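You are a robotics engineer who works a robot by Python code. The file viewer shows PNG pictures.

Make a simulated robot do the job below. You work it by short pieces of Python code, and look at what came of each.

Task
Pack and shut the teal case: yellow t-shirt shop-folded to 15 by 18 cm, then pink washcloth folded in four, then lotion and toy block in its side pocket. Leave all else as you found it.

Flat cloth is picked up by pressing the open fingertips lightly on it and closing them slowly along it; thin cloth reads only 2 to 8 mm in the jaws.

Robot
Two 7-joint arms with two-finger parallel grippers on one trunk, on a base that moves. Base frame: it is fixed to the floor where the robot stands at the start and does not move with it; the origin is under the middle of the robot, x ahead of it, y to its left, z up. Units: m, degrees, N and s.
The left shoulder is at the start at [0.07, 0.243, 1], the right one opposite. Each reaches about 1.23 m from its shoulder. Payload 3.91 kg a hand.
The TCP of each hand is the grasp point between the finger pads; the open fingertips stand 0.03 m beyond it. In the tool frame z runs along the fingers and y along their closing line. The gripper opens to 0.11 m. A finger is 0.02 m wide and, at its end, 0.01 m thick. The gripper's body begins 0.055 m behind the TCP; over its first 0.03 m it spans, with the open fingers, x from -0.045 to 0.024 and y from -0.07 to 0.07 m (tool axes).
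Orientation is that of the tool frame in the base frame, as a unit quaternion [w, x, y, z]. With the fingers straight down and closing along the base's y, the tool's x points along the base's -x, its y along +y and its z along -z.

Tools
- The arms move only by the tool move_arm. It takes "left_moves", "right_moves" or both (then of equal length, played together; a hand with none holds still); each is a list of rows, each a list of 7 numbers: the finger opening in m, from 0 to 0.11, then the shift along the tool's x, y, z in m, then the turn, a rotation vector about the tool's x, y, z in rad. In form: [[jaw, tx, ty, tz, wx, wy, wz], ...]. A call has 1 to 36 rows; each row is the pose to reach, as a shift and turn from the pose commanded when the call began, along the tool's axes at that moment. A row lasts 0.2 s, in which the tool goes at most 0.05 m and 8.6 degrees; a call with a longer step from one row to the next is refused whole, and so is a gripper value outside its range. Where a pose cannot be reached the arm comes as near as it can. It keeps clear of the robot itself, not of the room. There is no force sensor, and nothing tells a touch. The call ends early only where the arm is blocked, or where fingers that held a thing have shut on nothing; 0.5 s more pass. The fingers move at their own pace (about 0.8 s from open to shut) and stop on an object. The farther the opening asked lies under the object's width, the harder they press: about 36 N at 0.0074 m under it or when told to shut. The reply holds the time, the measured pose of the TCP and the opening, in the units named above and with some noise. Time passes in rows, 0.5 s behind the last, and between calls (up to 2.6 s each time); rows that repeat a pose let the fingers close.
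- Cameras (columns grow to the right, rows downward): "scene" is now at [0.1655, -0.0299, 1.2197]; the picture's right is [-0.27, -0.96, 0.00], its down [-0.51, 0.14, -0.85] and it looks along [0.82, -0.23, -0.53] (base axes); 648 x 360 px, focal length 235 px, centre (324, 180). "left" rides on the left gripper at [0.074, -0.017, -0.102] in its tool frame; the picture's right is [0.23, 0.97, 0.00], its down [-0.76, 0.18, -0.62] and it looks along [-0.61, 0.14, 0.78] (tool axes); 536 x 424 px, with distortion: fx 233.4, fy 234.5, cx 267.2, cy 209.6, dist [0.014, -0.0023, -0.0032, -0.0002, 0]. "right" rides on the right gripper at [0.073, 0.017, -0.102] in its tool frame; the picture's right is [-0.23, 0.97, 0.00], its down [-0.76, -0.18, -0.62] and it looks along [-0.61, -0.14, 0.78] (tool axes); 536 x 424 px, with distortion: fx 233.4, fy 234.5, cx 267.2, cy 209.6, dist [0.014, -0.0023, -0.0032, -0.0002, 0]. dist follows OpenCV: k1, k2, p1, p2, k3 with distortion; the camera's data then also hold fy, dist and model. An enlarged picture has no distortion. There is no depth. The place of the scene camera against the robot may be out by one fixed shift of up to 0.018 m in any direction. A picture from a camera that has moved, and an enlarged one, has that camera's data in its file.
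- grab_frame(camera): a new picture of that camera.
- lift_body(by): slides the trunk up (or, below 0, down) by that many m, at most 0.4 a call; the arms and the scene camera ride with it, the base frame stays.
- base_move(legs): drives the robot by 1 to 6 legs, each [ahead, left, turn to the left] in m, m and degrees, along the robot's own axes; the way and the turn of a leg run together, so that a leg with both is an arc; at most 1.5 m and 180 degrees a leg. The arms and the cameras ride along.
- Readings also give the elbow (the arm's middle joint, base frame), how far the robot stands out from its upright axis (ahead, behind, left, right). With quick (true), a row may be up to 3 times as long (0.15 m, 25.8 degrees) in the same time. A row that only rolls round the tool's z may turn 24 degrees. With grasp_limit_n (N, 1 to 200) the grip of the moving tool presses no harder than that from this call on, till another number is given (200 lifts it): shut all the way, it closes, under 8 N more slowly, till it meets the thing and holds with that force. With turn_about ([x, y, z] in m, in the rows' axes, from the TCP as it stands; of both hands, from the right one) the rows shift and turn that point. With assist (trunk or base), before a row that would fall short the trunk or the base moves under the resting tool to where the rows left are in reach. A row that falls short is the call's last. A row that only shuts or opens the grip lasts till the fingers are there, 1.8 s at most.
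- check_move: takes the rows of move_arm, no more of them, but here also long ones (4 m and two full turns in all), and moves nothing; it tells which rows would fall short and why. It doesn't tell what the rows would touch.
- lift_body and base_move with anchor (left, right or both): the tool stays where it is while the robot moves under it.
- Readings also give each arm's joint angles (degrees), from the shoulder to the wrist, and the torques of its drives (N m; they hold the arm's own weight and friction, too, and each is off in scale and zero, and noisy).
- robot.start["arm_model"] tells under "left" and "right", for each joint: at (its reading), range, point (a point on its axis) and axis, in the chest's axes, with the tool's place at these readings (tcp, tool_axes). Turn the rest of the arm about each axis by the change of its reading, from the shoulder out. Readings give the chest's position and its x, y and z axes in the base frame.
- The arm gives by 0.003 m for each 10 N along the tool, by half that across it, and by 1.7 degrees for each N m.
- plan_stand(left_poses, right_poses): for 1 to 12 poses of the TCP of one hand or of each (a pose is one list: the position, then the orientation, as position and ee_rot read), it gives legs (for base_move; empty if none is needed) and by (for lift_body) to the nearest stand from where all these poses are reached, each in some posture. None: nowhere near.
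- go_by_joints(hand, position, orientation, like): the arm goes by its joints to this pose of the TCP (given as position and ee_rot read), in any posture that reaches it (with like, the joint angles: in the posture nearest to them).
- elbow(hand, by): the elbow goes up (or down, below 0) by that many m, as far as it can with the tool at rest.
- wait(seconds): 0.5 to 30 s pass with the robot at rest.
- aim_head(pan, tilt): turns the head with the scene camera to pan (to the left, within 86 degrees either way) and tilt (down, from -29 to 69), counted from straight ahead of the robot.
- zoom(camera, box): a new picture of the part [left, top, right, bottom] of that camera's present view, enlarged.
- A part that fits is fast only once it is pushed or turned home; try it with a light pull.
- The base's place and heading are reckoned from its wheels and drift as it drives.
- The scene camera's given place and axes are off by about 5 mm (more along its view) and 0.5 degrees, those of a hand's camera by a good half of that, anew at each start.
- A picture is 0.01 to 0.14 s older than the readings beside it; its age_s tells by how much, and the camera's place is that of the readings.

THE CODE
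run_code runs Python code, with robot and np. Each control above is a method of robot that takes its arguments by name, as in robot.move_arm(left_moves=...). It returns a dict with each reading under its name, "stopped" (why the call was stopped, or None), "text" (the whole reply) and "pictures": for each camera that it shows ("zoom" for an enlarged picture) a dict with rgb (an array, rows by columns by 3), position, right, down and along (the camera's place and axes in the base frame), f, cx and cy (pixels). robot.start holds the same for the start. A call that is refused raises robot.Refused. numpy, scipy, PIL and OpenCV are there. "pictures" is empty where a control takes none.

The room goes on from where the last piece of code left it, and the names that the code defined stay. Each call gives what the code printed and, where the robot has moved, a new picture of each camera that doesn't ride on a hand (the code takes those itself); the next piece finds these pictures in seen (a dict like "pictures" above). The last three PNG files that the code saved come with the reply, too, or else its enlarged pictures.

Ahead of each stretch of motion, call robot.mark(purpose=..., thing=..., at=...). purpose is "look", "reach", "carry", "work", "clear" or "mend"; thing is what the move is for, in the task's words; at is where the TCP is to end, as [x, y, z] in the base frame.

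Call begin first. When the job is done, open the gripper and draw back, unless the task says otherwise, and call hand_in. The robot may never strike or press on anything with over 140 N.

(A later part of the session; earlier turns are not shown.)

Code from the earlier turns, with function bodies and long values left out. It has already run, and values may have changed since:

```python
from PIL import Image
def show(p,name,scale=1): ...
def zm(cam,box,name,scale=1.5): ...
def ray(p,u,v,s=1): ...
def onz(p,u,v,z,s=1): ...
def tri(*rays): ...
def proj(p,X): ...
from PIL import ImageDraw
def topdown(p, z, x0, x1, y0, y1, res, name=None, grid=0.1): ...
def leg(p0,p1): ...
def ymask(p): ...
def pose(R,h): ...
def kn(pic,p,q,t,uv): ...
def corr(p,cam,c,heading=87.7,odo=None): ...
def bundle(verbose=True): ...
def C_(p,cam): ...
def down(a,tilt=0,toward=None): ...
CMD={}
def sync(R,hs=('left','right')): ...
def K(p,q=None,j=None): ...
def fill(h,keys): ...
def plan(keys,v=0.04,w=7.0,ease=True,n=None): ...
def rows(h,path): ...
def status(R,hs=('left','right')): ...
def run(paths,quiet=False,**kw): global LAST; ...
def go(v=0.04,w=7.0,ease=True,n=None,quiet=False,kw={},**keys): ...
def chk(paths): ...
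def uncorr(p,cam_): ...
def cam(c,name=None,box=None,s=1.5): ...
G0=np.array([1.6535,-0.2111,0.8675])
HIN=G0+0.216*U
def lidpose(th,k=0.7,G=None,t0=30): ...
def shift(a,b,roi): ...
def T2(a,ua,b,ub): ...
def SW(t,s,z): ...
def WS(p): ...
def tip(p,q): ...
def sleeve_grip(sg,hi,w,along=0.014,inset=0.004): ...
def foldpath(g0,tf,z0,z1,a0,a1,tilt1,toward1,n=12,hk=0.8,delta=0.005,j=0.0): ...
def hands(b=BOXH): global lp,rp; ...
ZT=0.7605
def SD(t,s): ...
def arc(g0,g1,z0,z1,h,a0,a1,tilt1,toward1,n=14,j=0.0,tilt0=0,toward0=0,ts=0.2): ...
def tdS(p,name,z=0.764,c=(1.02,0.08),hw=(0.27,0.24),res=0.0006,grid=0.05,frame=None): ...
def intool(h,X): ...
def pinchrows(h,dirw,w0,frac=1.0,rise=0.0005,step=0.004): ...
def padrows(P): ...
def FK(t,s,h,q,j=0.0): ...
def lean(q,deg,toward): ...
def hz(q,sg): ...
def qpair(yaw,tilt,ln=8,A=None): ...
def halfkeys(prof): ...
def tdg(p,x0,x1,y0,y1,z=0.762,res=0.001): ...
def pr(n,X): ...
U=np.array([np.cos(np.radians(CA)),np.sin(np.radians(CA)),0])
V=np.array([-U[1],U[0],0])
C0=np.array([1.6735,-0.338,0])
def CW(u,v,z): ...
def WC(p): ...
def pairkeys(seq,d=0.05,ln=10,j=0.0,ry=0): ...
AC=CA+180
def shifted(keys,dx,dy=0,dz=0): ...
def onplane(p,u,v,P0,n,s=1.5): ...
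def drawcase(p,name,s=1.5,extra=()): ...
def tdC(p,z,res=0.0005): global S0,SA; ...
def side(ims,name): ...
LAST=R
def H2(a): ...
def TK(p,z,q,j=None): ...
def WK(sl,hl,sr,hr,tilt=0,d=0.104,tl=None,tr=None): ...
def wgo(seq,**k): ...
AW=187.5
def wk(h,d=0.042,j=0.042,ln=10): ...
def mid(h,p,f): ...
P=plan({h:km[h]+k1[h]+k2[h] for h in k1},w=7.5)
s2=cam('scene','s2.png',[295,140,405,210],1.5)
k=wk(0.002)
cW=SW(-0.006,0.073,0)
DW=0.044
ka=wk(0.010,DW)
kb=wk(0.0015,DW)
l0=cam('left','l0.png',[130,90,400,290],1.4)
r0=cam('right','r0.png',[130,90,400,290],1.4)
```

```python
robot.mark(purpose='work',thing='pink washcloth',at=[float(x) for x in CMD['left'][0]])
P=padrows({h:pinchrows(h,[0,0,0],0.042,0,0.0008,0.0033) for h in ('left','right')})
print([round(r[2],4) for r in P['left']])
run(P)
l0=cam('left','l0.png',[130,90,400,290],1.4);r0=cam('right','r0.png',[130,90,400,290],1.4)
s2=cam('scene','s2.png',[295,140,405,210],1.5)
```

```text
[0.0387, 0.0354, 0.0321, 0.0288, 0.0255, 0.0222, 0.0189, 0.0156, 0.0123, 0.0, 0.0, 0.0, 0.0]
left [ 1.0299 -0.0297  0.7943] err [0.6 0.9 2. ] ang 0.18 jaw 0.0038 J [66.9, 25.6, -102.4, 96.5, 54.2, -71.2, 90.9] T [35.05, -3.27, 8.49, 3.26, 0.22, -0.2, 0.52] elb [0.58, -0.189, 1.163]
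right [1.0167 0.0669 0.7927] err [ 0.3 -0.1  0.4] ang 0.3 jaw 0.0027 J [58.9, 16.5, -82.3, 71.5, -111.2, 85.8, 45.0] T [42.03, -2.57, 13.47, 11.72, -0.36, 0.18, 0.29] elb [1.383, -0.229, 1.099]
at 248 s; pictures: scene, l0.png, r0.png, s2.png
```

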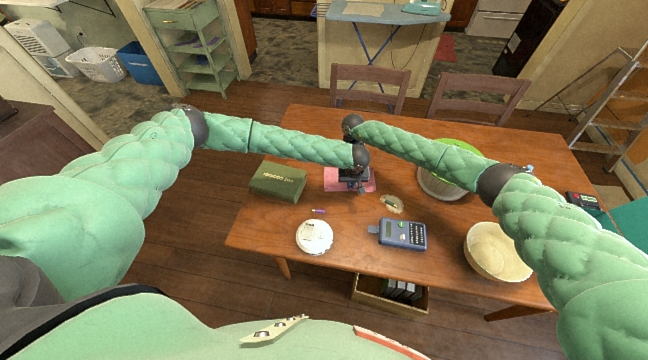

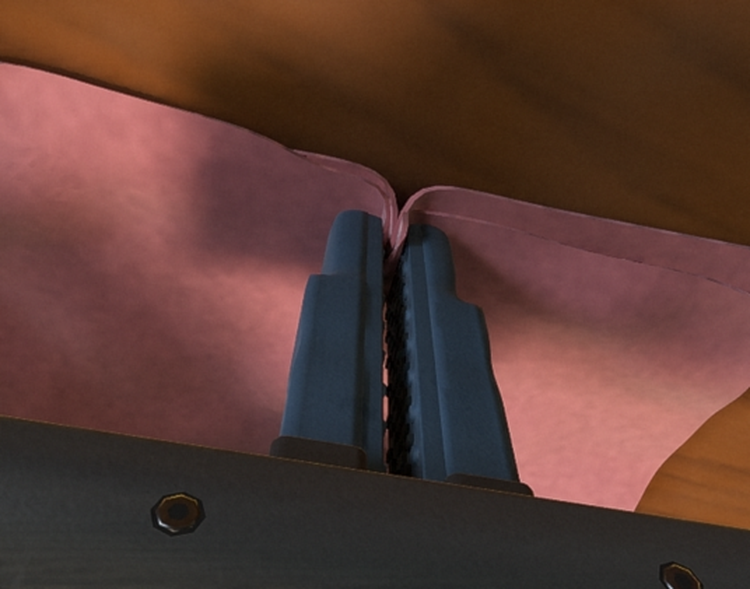

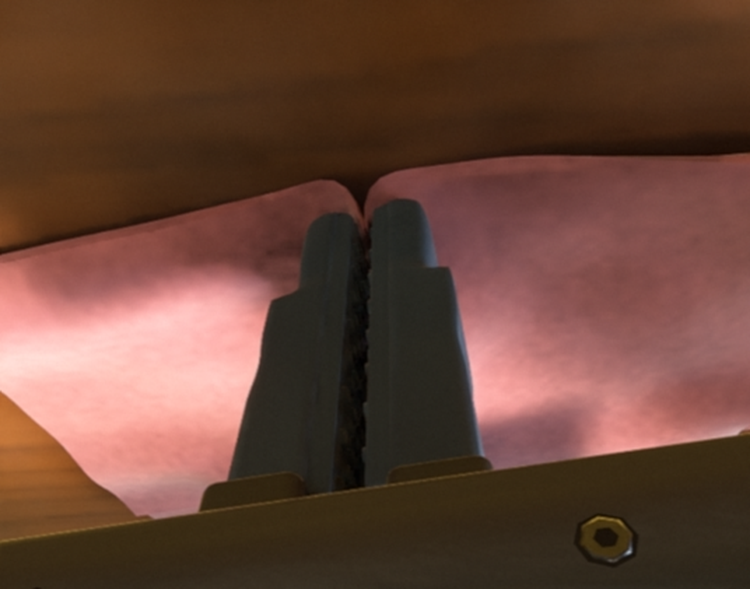

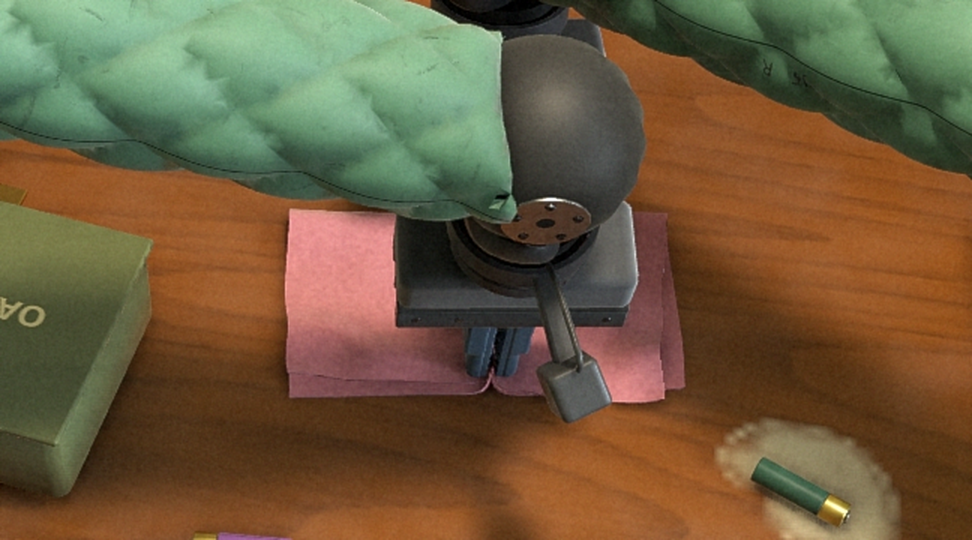

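```python
print(AC, CW(0.115,0.095,1.05), LAST.get('base'), [k for k in LAST.keys()])
seq=[(cW+[0,0,ZT+0.03],AW,0,DW),(cW+[0,0,ZT+0.14],AW,0,DW),(np.array([1.08,-0.05,1.00]),AW-4,0,DW),(np.array([1.24,-0.24,1.04]),AC,0,DW)]
P=plan(pairkeys(seq,ln=10),v=[0.012,0.022,0.035,0.04]);chk(P)
```

```text
175.7 [ 1.7953 -0.2519  1.05  ] None ['stopped', 'text', 'time', 'left_position', 'left_ee_rot', 'left_opening', 'left_joint angles', 'left_joint torques', 'left_elbow', 'right_position', 'right_ee_rot', 'right_opening', 'right_joint angles', 'right_joint torques', 'right_elbow', "left joints allow a turn about the tool's z of", "right joints allow a turn about the tool's z of", 'trunk travel left (down, up)', 'robot x, y, heading', 'stands out', 'chest position', 'chest axes', 'head pan, tilt', 'pictures']
20 rows: every row is in reach
at 248 s; pictures: scene
```

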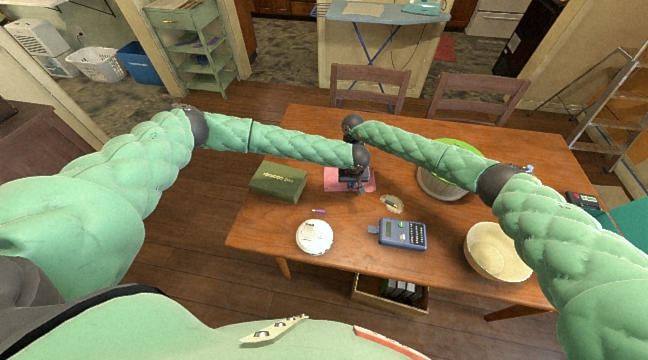

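```python
robot.mark(purpose='carry',thing='pink washcloth',at=[float(x) for x in P['left'][-1][0]])
run(P)
print(LAST['robot x, y, heading'],LAST['stands out'])
l0=cam('left','l0.png',None,1.6);r0=cam('right','r0.png',None,1.6)
s0=cam('scene');uv=proj(s0,np.array([[1.24,-0.24,0.99]]))[0];print(uv)
s2=cam('scene','s2.png',[int(uv[0]-70),int(uv[1]-50),int(uv[0]+70),int(uv[1]+50)],1.5)
```

```text
left [ 1.2368 -0.2879  1.0704] err [0.5 1.2 0.9] ang 0.24 jaw 0.0038 J [79.4, 5.0, -94.8, 120.6, 68.6, -94.6, 113.7] T [33.43, -7.97, 11.44, 0.24, 0.15, -0.39, 0.44] elb [0.774, -0.125, 1.266]
right [ 1.2448 -0.1906  1.0683] err [ 1.1  0.3 -1.2] ang 0.18 jaw 0.0027 J [61.0, 55.6, -70.1, 128.3, -96.3, 99.4, 72.2] T [29.11, 9.47, 15.92, 9.41, -0.33, 0.24, 0.24] elb [1.684, -0.399, 1.217]
[0.9986, -0.7392, 87.6] [0.7, 0.27, 0.33, 0.76]
[429.5912 209.2199]
at 253 s; pictures: scene, l0.png, r0.png, s2.png
```

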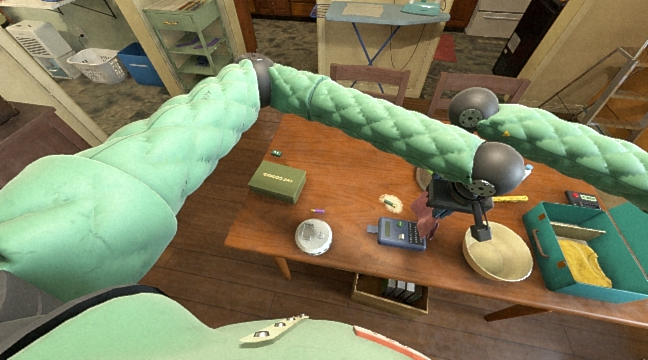

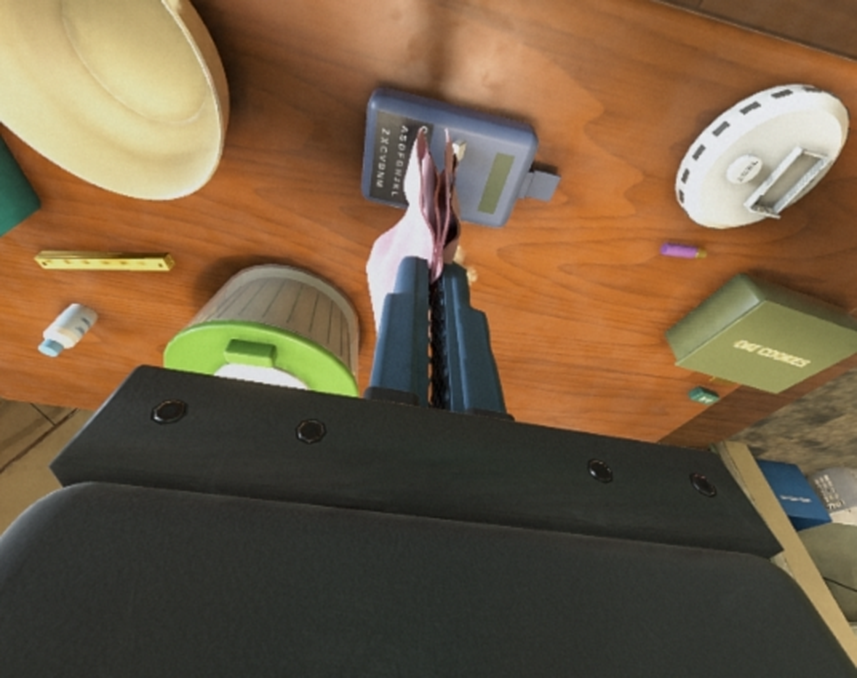

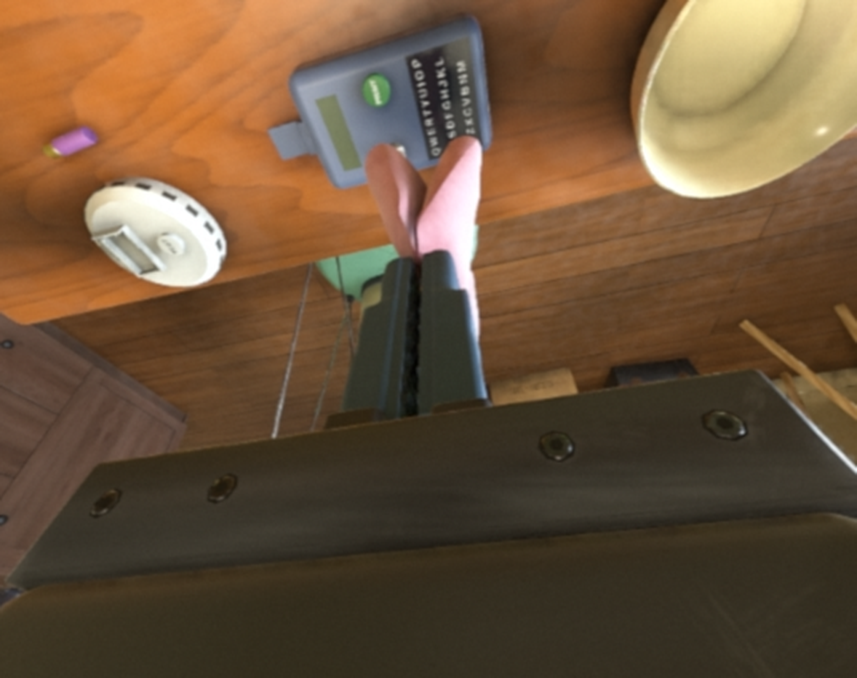

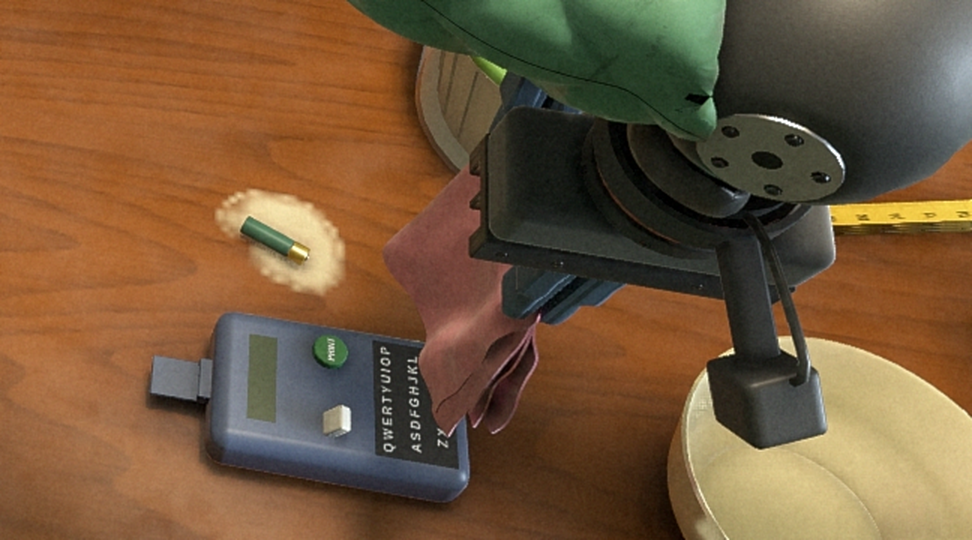

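```python
robot.mark(purpose='carry',thing='pink washcloth',at=[float(x) for x in CMD['left'][0]+[0.475,0.022,0]])
lg=leg(LAST['robot x, y, heading'],(1.474,-0.717,87.6));print(lg)
R=robot.base_move(legs=[lg]);print(R['stopped'],R['robot x, y, heading'])
R=robot.aim_head(pan=-38,tilt=55)
LAST=R;sync(R);HEAD=R['robot x, y, heading'][2];status(R)
l0=cam('left','l0.png',None,2);r0=cam('right','r0.png',None,2)
```

```text
[0.04208821261105621, -0.47405335391620895, 0.0]
None [1.4747, -0.7159, 87.3]
left [ 1.714  -0.2653  1.0704] err [0. 0. 0.] ang 0.0 jaw 0.0038 J [79.4, 5.0, -94.8, 120.6, 68.6, -94.7, 113.7] T [33.58, -6.99, 11.49, 0.71, 0.06, -0.23, 0.51] elb [1.251, -0.101, 1.266]
right [ 1.7222 -0.168   1.0683] err [0. 0. 0.] ang 0.0 jaw 0.0027 J [61.0, 55.6, -70.1, 128.4, -96.3, 99.4, 72.1] T [28.69, 8.85, 15.99, 9.13, -0.31, 0.34, 0.3] elb [2.161, -0.378, 1.218]
at 259 s; pictures: scene, l0.png, r0.png
```

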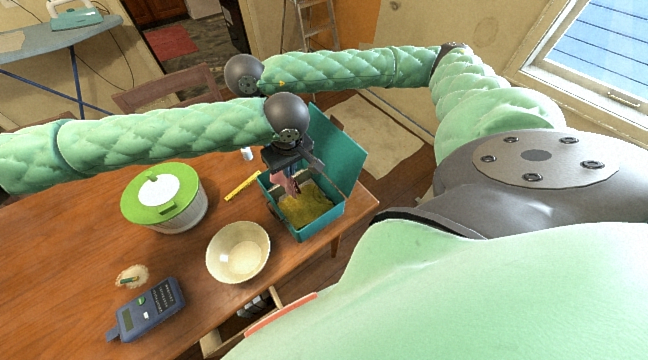

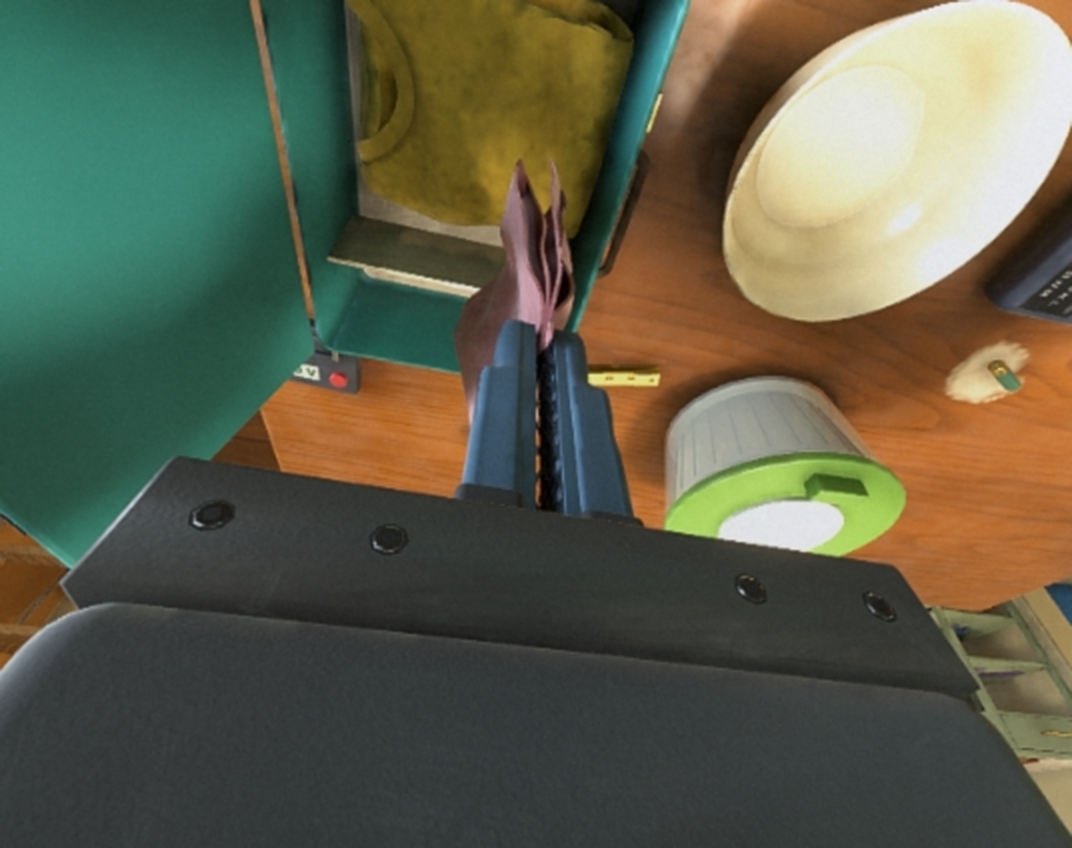

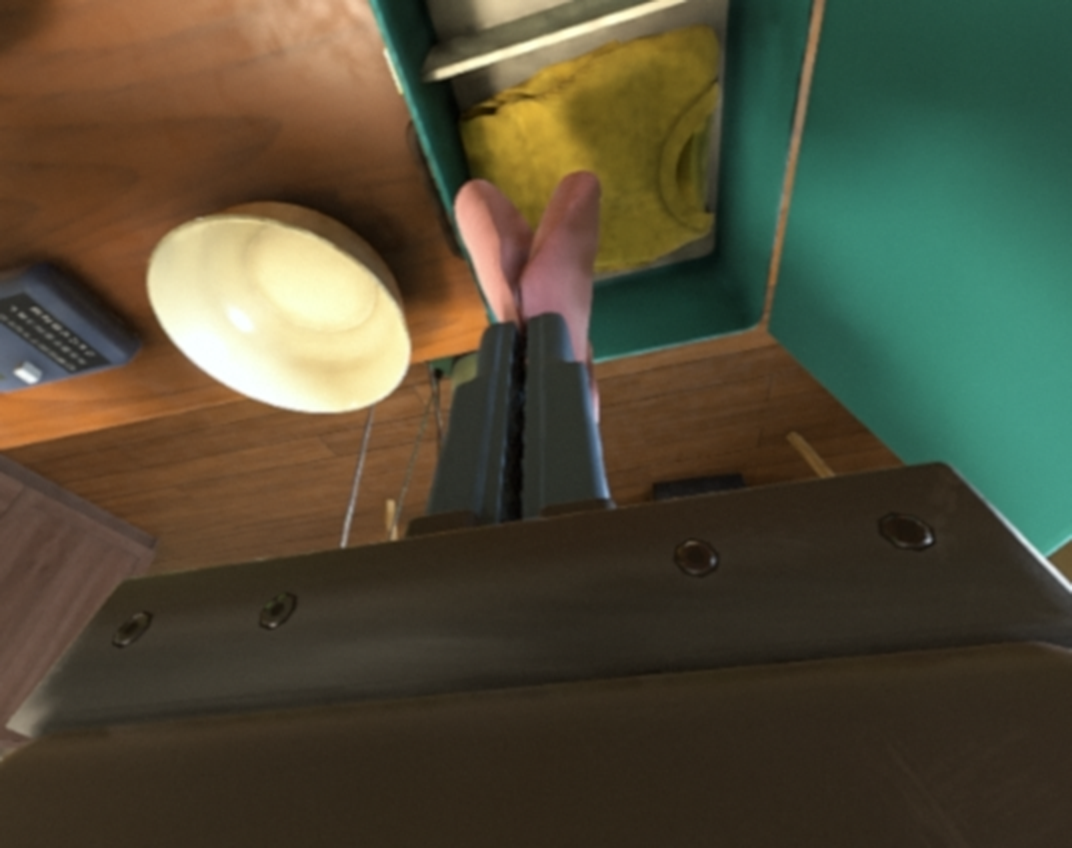

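```python
drawcase(l0,'l0.png',2);drawcase(r0,'r0.png',2)
s2=cam('scene',None,[240,90,390,250]);drawcase(s2,'s2.png',1.5)
```

```text
at 259 s; pictures: l0.png, r0.png, s2.png
```

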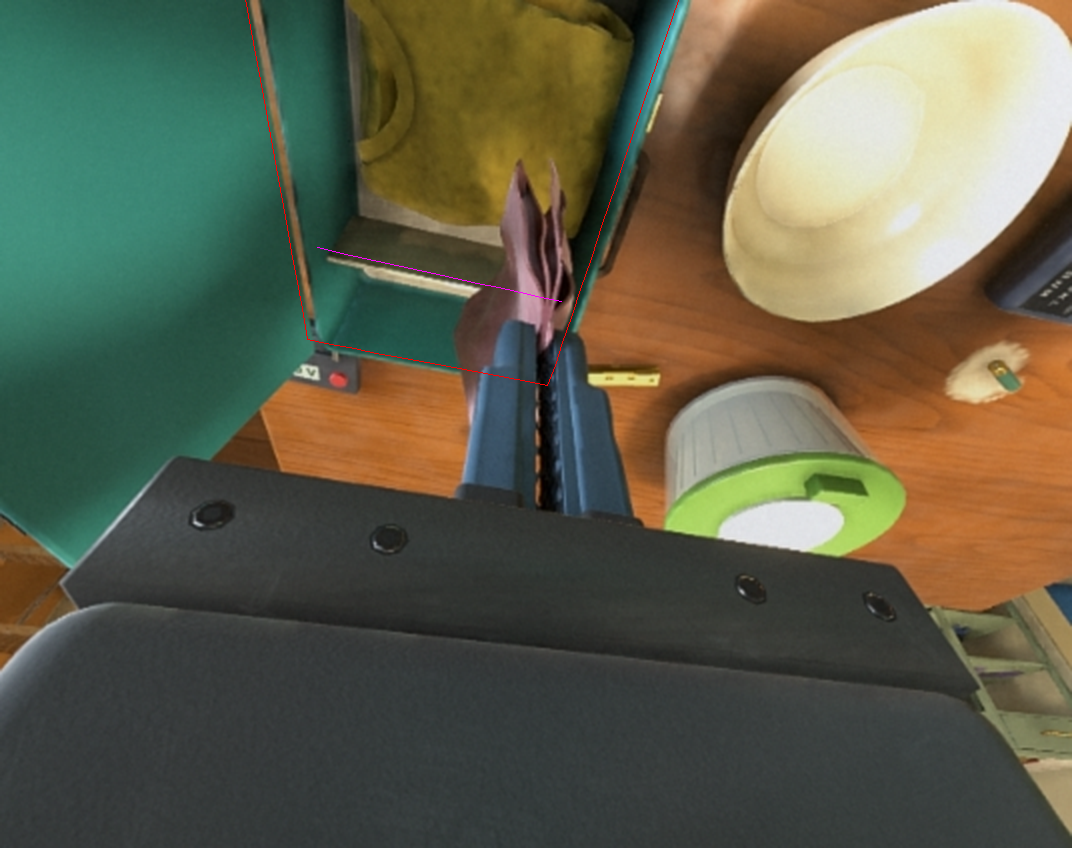

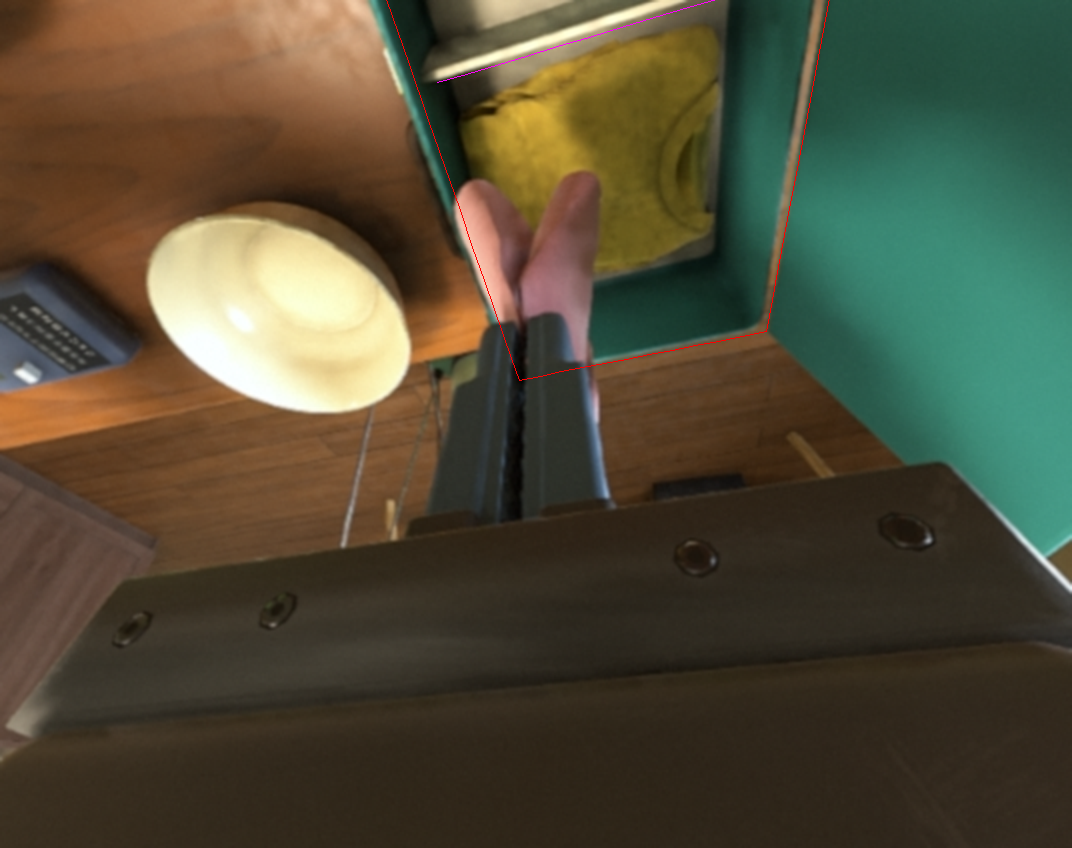

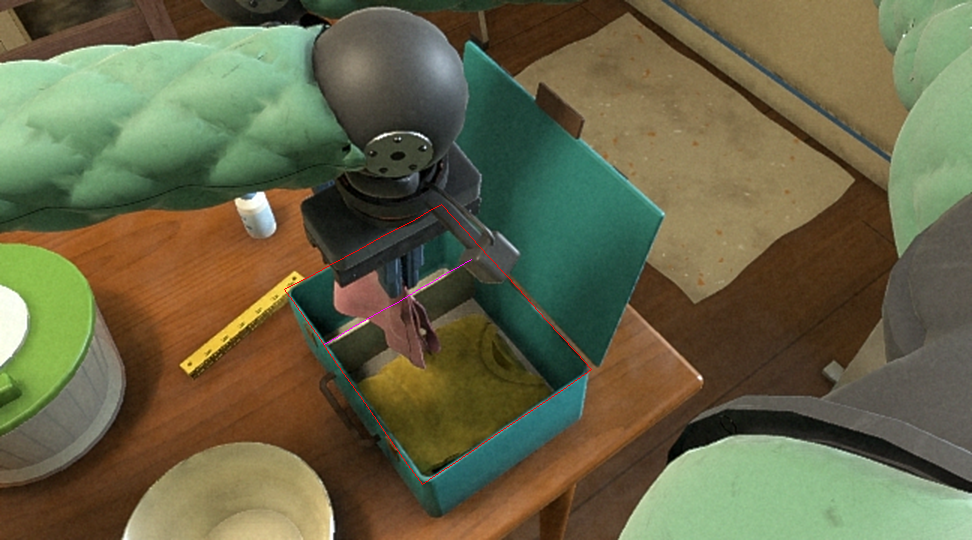

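```python
zr=0.8635
print('L front outer',[WC(onz(l0,*p,zr,2)).round(4) for p in ((690,0),(578,330))])
print('R front outer',[WC(onz(r0,*p,zr,2)).round(4) for p in ((370,0),(490,312))])
print('L hinge strip in/out',[WC(onz(l0,*p,zr,2)).round(4) for p in ((262,0),(251,0),(314,315),(307,315))])
print('R hinge strip in/out',[WC(onz(r0,*p,zr,2)).round(4) for p in ((813,0),(826,0),(764,320),(771,320))])
print('L far outer',[WC(onz(l0,*p,zr,2)).round(4) for p in ((330,351),(455,372))])
print('R near outer',[WC(onz(r0,*p,zr,2)).round(4) for p in ((600,364),(750,332))])
print('L divider',[WC(onz(l0,*p,0.833,2)).round(4) for p in ((329,258),(470,289))])
print('R divider',[WC(onz(r0,*p,0.833,2)).round(4) for p in ((425,79),(680,1))])
print('cloth ends near', WC(tri([ray(l0,521,160,2),ray(s2,422,368,1.5)])[0]) if False else '')
print(T2(l0,(554,160),s2,(422,368)));print(T2(l0,(521,160),s2,(437,360)))
print([WC(CMD[h][0]+CMD[h][1].apply([0,0,.03])) for h in CMD])
```

```text
L front outer [array([-0.0143,  0.0055,  0.8635]), array([-0.0173,  0.1962,  0.8635])]
R front outer [array([-0.0164,  0.2359,  0.8635]), array([-0.0128,  0.0632,  0.8635])]
L hinge strip in/out [array([0.1818, 0.0508, 0.8635]), array([0.1869, 0.052 , 0.8635]), array([0.1814, 0.2327, 0.8635]), array([0.1866, 0.2341, 0.8635])]
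R hinge strip in/out [array([0.182 , 0.1894, 0.8635]), array([0.188 , 0.1879, 0.8635]), array([0.1858, 0.0041, 0.8635]), array([0.1911, 0.0027, 0.8635])]
L far outer [array([0.1731, 0.2667, 0.8635]), array([0.071 , 0.2635, 0.8635])]
R near outer [array([ 0.0593, -0.0075,  0.8635]), array([ 0.1767, -0.0051,  0.8635])]
L divider [array([0.1768, 0.201 , 0.833 ]), array([0.0694, 0.2011, 0.833 ])]
R divider [array([-0.0099,  0.1976,  0.833 ]), array([0.1287, 0.198 , 0.833 ])]
cloth ends near 
(array([ 1.7153, -0.2842,  0.9383]), [0.0032, 0.0032])
(array([ 1.7303, -0.2827,  0.9351]), [0.0052, 0.0052])
[array([0.0349, 0.0806, 1.0408]), array([0.0358, 0.1679, 1.0388])]
at 259 s; pictures: none, as the robot has not moved
```

```python
sh=-0.005*U+0.003*V
C0=C0+sh;HIN=HIN+sh;G0=G0+sh
vc=0.094
seq=[(CW(0.10,vc+0.005,1.01),AC,12,DW),(CW(0.135,vc,0.955),AC,20,DW),(CW(0.156,vc,0.908),AC,23,DW)]
P=plan(pairkeys(seq,ln=10),v=[0.025,0.02,0.013]);chk(P)
robot.mark(purpose='carry',thing='pink washcloth',at=[float(x) for x in pairkeys([(CW(0.045,vc,0.80),AC,8,DW)])['left'][0][0]])
run(P)
l0=cam('left','l0.png',None,1.8);r0=cam('right','r0.png',None,1.8)
s2=cam('scene','s2.png',[240,70,420,250],1.5)
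```

```text
12 rows: every row is in reach
left [ 1.8163 -0.3011  0.9351] err [ 0.2 -0.3 -0.1] ang 0.25 jaw 0.0038 J [65.1, 2.3, -101.0, 113.3, 43.5, -72.7, 116.8] T [30.21, -11.24, 10.61, 6.32, -0.13, 0.31, 0.54] elb [1.274, -0.146, 1.134]
right [ 1.8246 -0.2032  0.9352] err [ 1.1 -0.5  0. ] ang 0.27 jaw 0.0027 J [59.1, 59.2, -86.3, 125.1, -115.1, 105.5, 71.7] T [26.94, 11.19, 15.46, 11.68, -0.42, 0.8, 0.28] elb [2.179, -0.411, 1.212]
at 263 s; pictures: scene, l0.png, r0.png, s2.png
```

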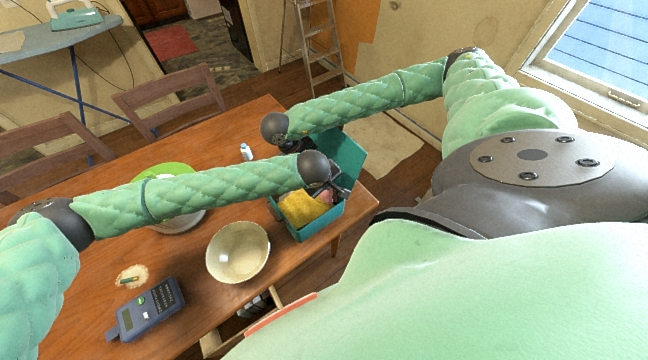

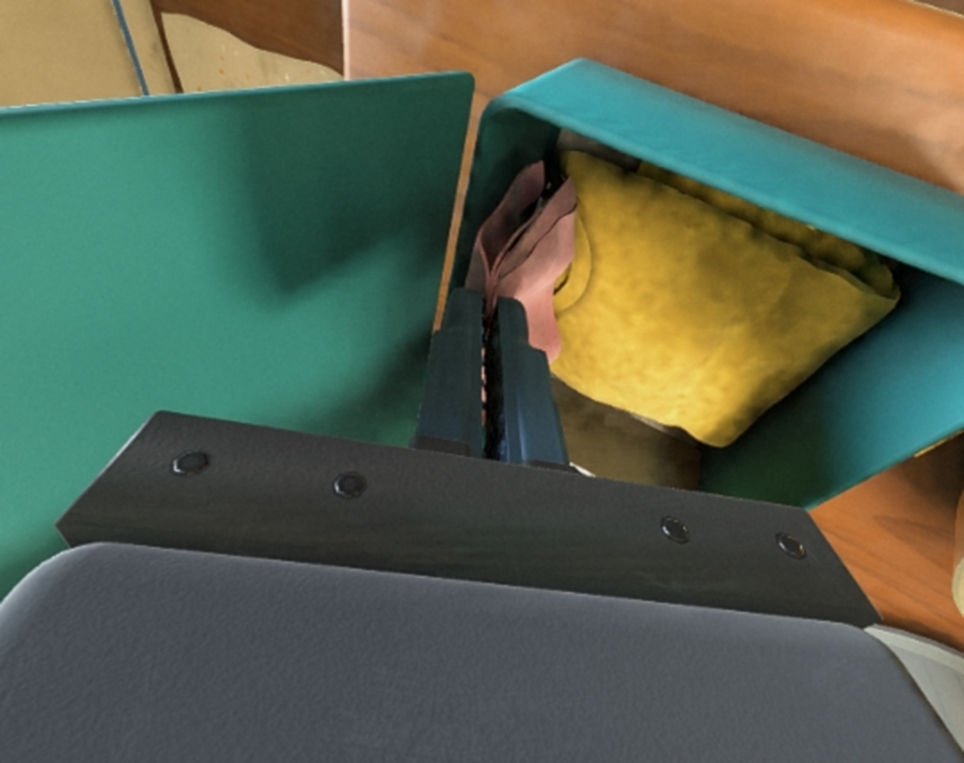

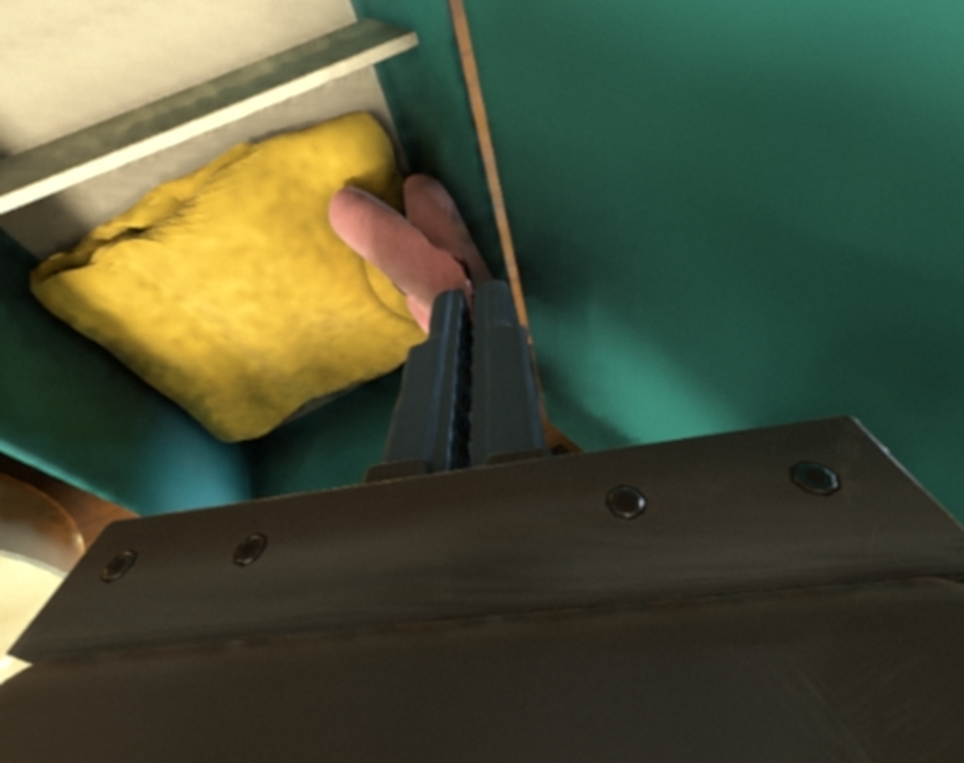

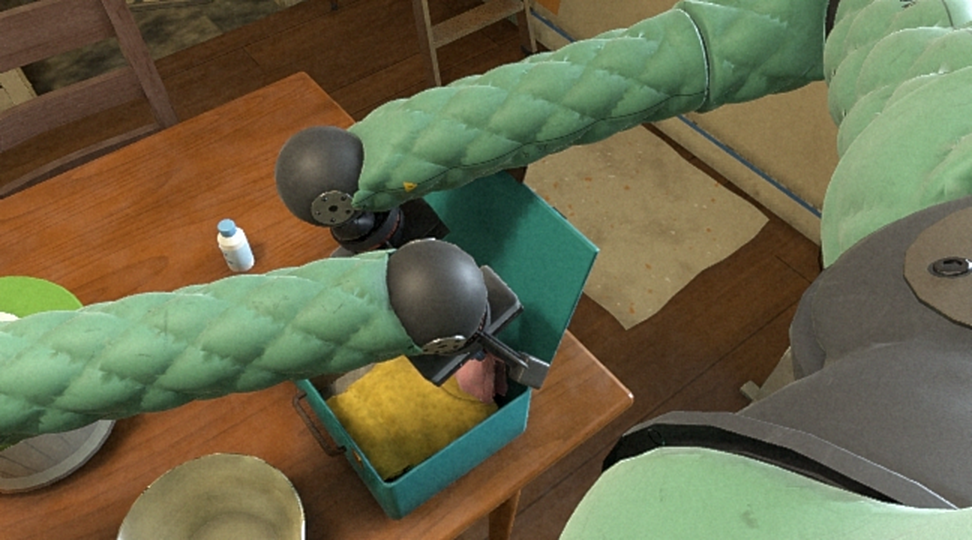

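```python
print(LAST['trunk travel left (down, up)'],LAST['chest position'])
am=robot.start['arm_model']['right'];
print(am.keys())
J=am['joints'] if 'joints' in am else None
print(am)
print(WC(onz(r0,335,205,0.805,1.8)),WC(onz(r0,415,180,0.803,1.8)),WC(onz(l0,571,178,0.803,1.8)),WC(onz(l0,543,162,0.803,1.8)))
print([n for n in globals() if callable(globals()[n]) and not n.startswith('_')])
```

```text
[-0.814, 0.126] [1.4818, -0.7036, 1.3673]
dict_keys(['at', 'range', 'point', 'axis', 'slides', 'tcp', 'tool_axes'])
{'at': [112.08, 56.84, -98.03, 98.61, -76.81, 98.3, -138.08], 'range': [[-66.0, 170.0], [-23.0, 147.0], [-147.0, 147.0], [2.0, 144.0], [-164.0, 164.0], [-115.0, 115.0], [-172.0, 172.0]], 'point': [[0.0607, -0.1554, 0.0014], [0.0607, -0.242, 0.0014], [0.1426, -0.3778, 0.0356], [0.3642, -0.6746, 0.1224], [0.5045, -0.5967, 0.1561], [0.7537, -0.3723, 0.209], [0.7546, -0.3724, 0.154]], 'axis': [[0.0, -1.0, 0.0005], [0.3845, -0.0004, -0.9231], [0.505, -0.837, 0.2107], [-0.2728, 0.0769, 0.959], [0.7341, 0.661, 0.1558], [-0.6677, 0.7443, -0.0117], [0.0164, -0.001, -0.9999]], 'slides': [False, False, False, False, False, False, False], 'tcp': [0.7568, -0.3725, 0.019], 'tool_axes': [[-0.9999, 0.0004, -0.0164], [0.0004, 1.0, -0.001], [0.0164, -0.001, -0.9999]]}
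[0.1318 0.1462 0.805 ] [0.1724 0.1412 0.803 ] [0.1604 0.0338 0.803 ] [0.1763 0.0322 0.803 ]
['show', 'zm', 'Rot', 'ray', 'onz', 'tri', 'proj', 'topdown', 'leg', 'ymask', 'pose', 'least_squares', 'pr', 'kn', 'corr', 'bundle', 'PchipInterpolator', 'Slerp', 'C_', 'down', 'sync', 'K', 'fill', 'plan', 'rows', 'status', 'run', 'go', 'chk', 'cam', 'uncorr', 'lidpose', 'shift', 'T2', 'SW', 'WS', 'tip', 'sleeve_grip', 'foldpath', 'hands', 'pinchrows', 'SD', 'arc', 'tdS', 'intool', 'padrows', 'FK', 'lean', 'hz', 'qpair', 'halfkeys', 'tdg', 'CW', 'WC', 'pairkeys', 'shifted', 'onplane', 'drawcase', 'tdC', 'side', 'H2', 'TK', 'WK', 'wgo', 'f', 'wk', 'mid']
at 263 s; pictures: none, as the robot has not moved
```

```python
import linecache
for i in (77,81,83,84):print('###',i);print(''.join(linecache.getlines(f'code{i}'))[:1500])
def forearm(pq,sh,sw=0):
    p,q=pq[:2];w=p-0.19*q.apply([0,0,1]);ax=w-sh;D=np.linalg.norm(ax);ax/=D
    a=(0.542**2-0.502**2+D*D)/(2*D);r=np.sqrt(0.542**2-a*a)
    hz_=np.cross(ax,[0,0,1]);hz_/=np.linalg.norm(hz_);up=np.cross(hz_,ax)
    return w,sh+a*ax+r*(np.cos(np.radians(sw))*hz_+np.sin(np.radians(sw))*up)
def lidpts():
    a=np.radians(104);d=np.array([-np.cos(a),np.sin(a)])
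    pts=[CW(0.1895+d[0]*0.2,v,0.8635+d[1]*0.2) for v in np.linspace(-0.008,0.259,40)]
    pts+=[CW(0.1895+d[0]*0.228,v,0.8635+d[1]*0.228) for v in np.linspace(0.096,0.156,10)]
    return np.array(pts)
def clr(w,e):
    X=lidpts();d=e-w;t=np.clip((X-w)@d/(d@d),0,1);D=np.linalg.norm(X-(w+t[:,None]*d),axis=1);i=D.argmin();return round(D[i],3),round(t[i],2)
cp=np.array(LAST['chest position']);ca=np.array(LAST['chest axes']);shR=cp+np.array([0.0607,-0.242,0.0014])@ca
print(shR,forearm(CMD['right'],shR),LAST['right_elbow'])
for dz in (0,0.12):
  for sw in (0,10,20):
    print(dz,sw,[clr(*forearm(pairkeys([(CW(u,vc,z),AC,tl,DW)])['right'][0],shR+[0,0,dz],sw)) for u,z,tl in ((0.156,0.908,23),(0.12,0.885,22),(0.09,0.86,20),(0.065,0.83,14),(0.045,0.803,8))])
s3=cam('scene',None,[240,70,420,250]);
I=Image.fromarray(s3['rgb'].astype(np.uint8)).resize((972,540));d=ImageDraw.Draw(I)
for x in (proj(s3,lidpts())+.5)*1.5-.5:d.ellipse([x[0]-1,x[1]-1,x[0]+1,x[1]+1],fill=(255,0,0))
w,e=forearm(CMD['right'],shR)
for t in np.linspace(0,1,11):
    X=w+t*(e-w);x=(proj(s3,X[None])[0]+.5)*1.5-.5;d.ellipse([x[0]-2,x[1]-2,x[0]+2,x[1]+2],fill=(255,0,255));print(round(t,1),round((X-s3['position'])@s3['along']/s3['f']/1.5*1000,3),end='; ')
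I.save('s3.png')
```

```text
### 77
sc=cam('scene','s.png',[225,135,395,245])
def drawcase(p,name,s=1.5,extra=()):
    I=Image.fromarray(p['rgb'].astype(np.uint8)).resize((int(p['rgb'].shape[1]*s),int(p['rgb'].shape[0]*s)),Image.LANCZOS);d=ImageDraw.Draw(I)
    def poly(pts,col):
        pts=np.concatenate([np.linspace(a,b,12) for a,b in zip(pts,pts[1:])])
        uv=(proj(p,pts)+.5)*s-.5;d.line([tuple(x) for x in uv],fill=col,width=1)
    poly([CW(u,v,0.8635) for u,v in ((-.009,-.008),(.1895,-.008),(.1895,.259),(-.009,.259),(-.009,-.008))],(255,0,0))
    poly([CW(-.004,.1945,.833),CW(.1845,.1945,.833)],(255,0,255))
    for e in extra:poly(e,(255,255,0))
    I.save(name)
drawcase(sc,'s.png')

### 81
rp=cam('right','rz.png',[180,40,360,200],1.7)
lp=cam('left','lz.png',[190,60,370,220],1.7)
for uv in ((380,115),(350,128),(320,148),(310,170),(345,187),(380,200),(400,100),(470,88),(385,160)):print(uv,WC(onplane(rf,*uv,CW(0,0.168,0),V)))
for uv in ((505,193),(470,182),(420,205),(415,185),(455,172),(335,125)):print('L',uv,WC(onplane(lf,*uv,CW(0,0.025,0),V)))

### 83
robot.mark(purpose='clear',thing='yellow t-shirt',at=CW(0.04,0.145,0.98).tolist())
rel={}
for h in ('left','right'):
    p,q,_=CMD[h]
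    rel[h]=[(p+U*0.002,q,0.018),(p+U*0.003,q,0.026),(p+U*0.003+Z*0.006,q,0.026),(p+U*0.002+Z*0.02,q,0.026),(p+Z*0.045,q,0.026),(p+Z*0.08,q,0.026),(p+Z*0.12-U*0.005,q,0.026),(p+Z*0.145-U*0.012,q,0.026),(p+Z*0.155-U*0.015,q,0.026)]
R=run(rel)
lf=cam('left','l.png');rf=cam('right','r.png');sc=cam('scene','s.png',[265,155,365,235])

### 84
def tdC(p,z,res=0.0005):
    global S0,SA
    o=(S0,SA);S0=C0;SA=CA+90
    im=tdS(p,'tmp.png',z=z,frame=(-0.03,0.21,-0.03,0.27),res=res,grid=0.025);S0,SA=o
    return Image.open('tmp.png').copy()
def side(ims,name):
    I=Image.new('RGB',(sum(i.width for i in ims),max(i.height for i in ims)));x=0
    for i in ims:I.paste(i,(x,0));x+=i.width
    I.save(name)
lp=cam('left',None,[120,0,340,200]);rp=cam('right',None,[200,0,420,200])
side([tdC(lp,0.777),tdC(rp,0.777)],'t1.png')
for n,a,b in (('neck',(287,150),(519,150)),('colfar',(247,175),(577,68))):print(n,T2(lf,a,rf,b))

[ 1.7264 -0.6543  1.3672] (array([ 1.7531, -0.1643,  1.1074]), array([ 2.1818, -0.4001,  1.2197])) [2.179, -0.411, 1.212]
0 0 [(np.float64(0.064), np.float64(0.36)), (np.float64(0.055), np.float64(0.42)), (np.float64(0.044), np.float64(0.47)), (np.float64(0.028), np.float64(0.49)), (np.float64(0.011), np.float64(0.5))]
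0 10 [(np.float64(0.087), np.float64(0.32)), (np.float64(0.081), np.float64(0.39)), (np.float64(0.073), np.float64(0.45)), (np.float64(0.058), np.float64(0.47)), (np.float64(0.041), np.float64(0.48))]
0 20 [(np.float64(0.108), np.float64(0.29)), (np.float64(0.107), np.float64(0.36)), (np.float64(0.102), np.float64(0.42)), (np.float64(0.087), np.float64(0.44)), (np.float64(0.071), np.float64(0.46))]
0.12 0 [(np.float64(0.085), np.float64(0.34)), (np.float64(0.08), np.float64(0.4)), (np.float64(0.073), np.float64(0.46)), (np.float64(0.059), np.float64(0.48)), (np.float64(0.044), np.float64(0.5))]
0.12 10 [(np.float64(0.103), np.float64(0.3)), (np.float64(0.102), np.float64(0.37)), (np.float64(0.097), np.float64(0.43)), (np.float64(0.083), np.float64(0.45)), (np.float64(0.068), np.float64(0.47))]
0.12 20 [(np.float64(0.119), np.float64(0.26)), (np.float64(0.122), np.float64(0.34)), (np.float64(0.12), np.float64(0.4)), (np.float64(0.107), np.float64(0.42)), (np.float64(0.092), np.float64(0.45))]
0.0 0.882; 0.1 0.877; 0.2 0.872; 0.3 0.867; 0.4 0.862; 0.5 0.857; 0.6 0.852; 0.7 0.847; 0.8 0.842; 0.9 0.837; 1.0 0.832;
at 263 s; pictures: s3.png
```

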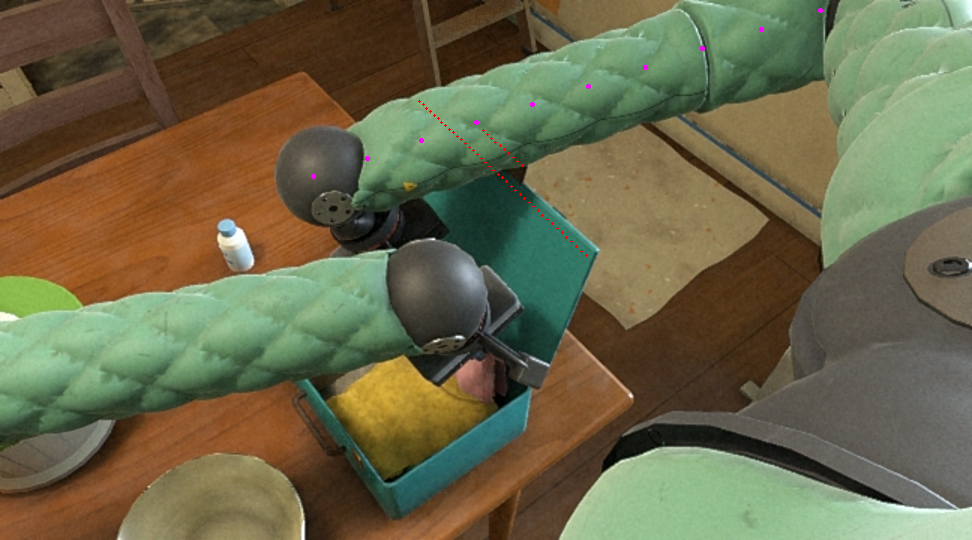

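```python
R=robot.elbow(hand='right',by=0.13);LAST=R;status(R,['right'])
seq=[(CW(0.150,vc,0.894),AC,23,DW),(CW(0.124,vc,0.879),AC,23,DW),(CW(0.092,vc,0.855),AC,21,DW)]
P=plan(pairkeys(seq,ln=10),v=0.013);r_=chk(P);assert 'every row' in r_['text']
run(P)
print(clr(forearm(CMD['right'],shR)[0],np.array(LAST['right_elbow'])))
l0=cam('left','l0.png',None,1.8);r0=cam('right','r0.png',None,1.8)
s2=cam('scene','s2.png',[260,160,370,240],1.5)
```

```text
right [ 1.8246 -0.2026  0.9358] err [1.1 0.1 0.6] ang 0.22 jaw 0.0027 J [89.4, 55.0, -122.1, 125.2, -106.3, 88.7, 78.0] T [29.64, -1.51, 14.39, 9.07, -0.48, 0.72, 0.27] elb [2.161, -0.341, 1.345]
8 rows: every row is in reach
left [ 1.7542 -0.296   0.8827] err [0.9 0.1 0.1] ang 0.31 jaw 0.0038 J [63.2, 8.2, -104.9, 115.7, 39.6, -70.7, 116.1] T [29.81, -8.91, 10.26, 8.05, 0.02, 0.32, 0.46] elb [1.217, -0.154, 1.117]
right [ 1.7622 -0.198   0.8826] err [ 1.5 -0.1  0. ] ang 0.34 jaw 0.0027 J [83.8, 47.3, -121.4, 121.4, -107.5, 84.5, 83.2] T [33.39, -0.41, 14.21, 10.13, -0.35, 0.83, 0.33] elb [2.115, -0.288, 1.308]
(np.float64(0.093), np.float64(0.43))
at 267 s; pictures: scene, l0.png, r0.png, s2.png
```

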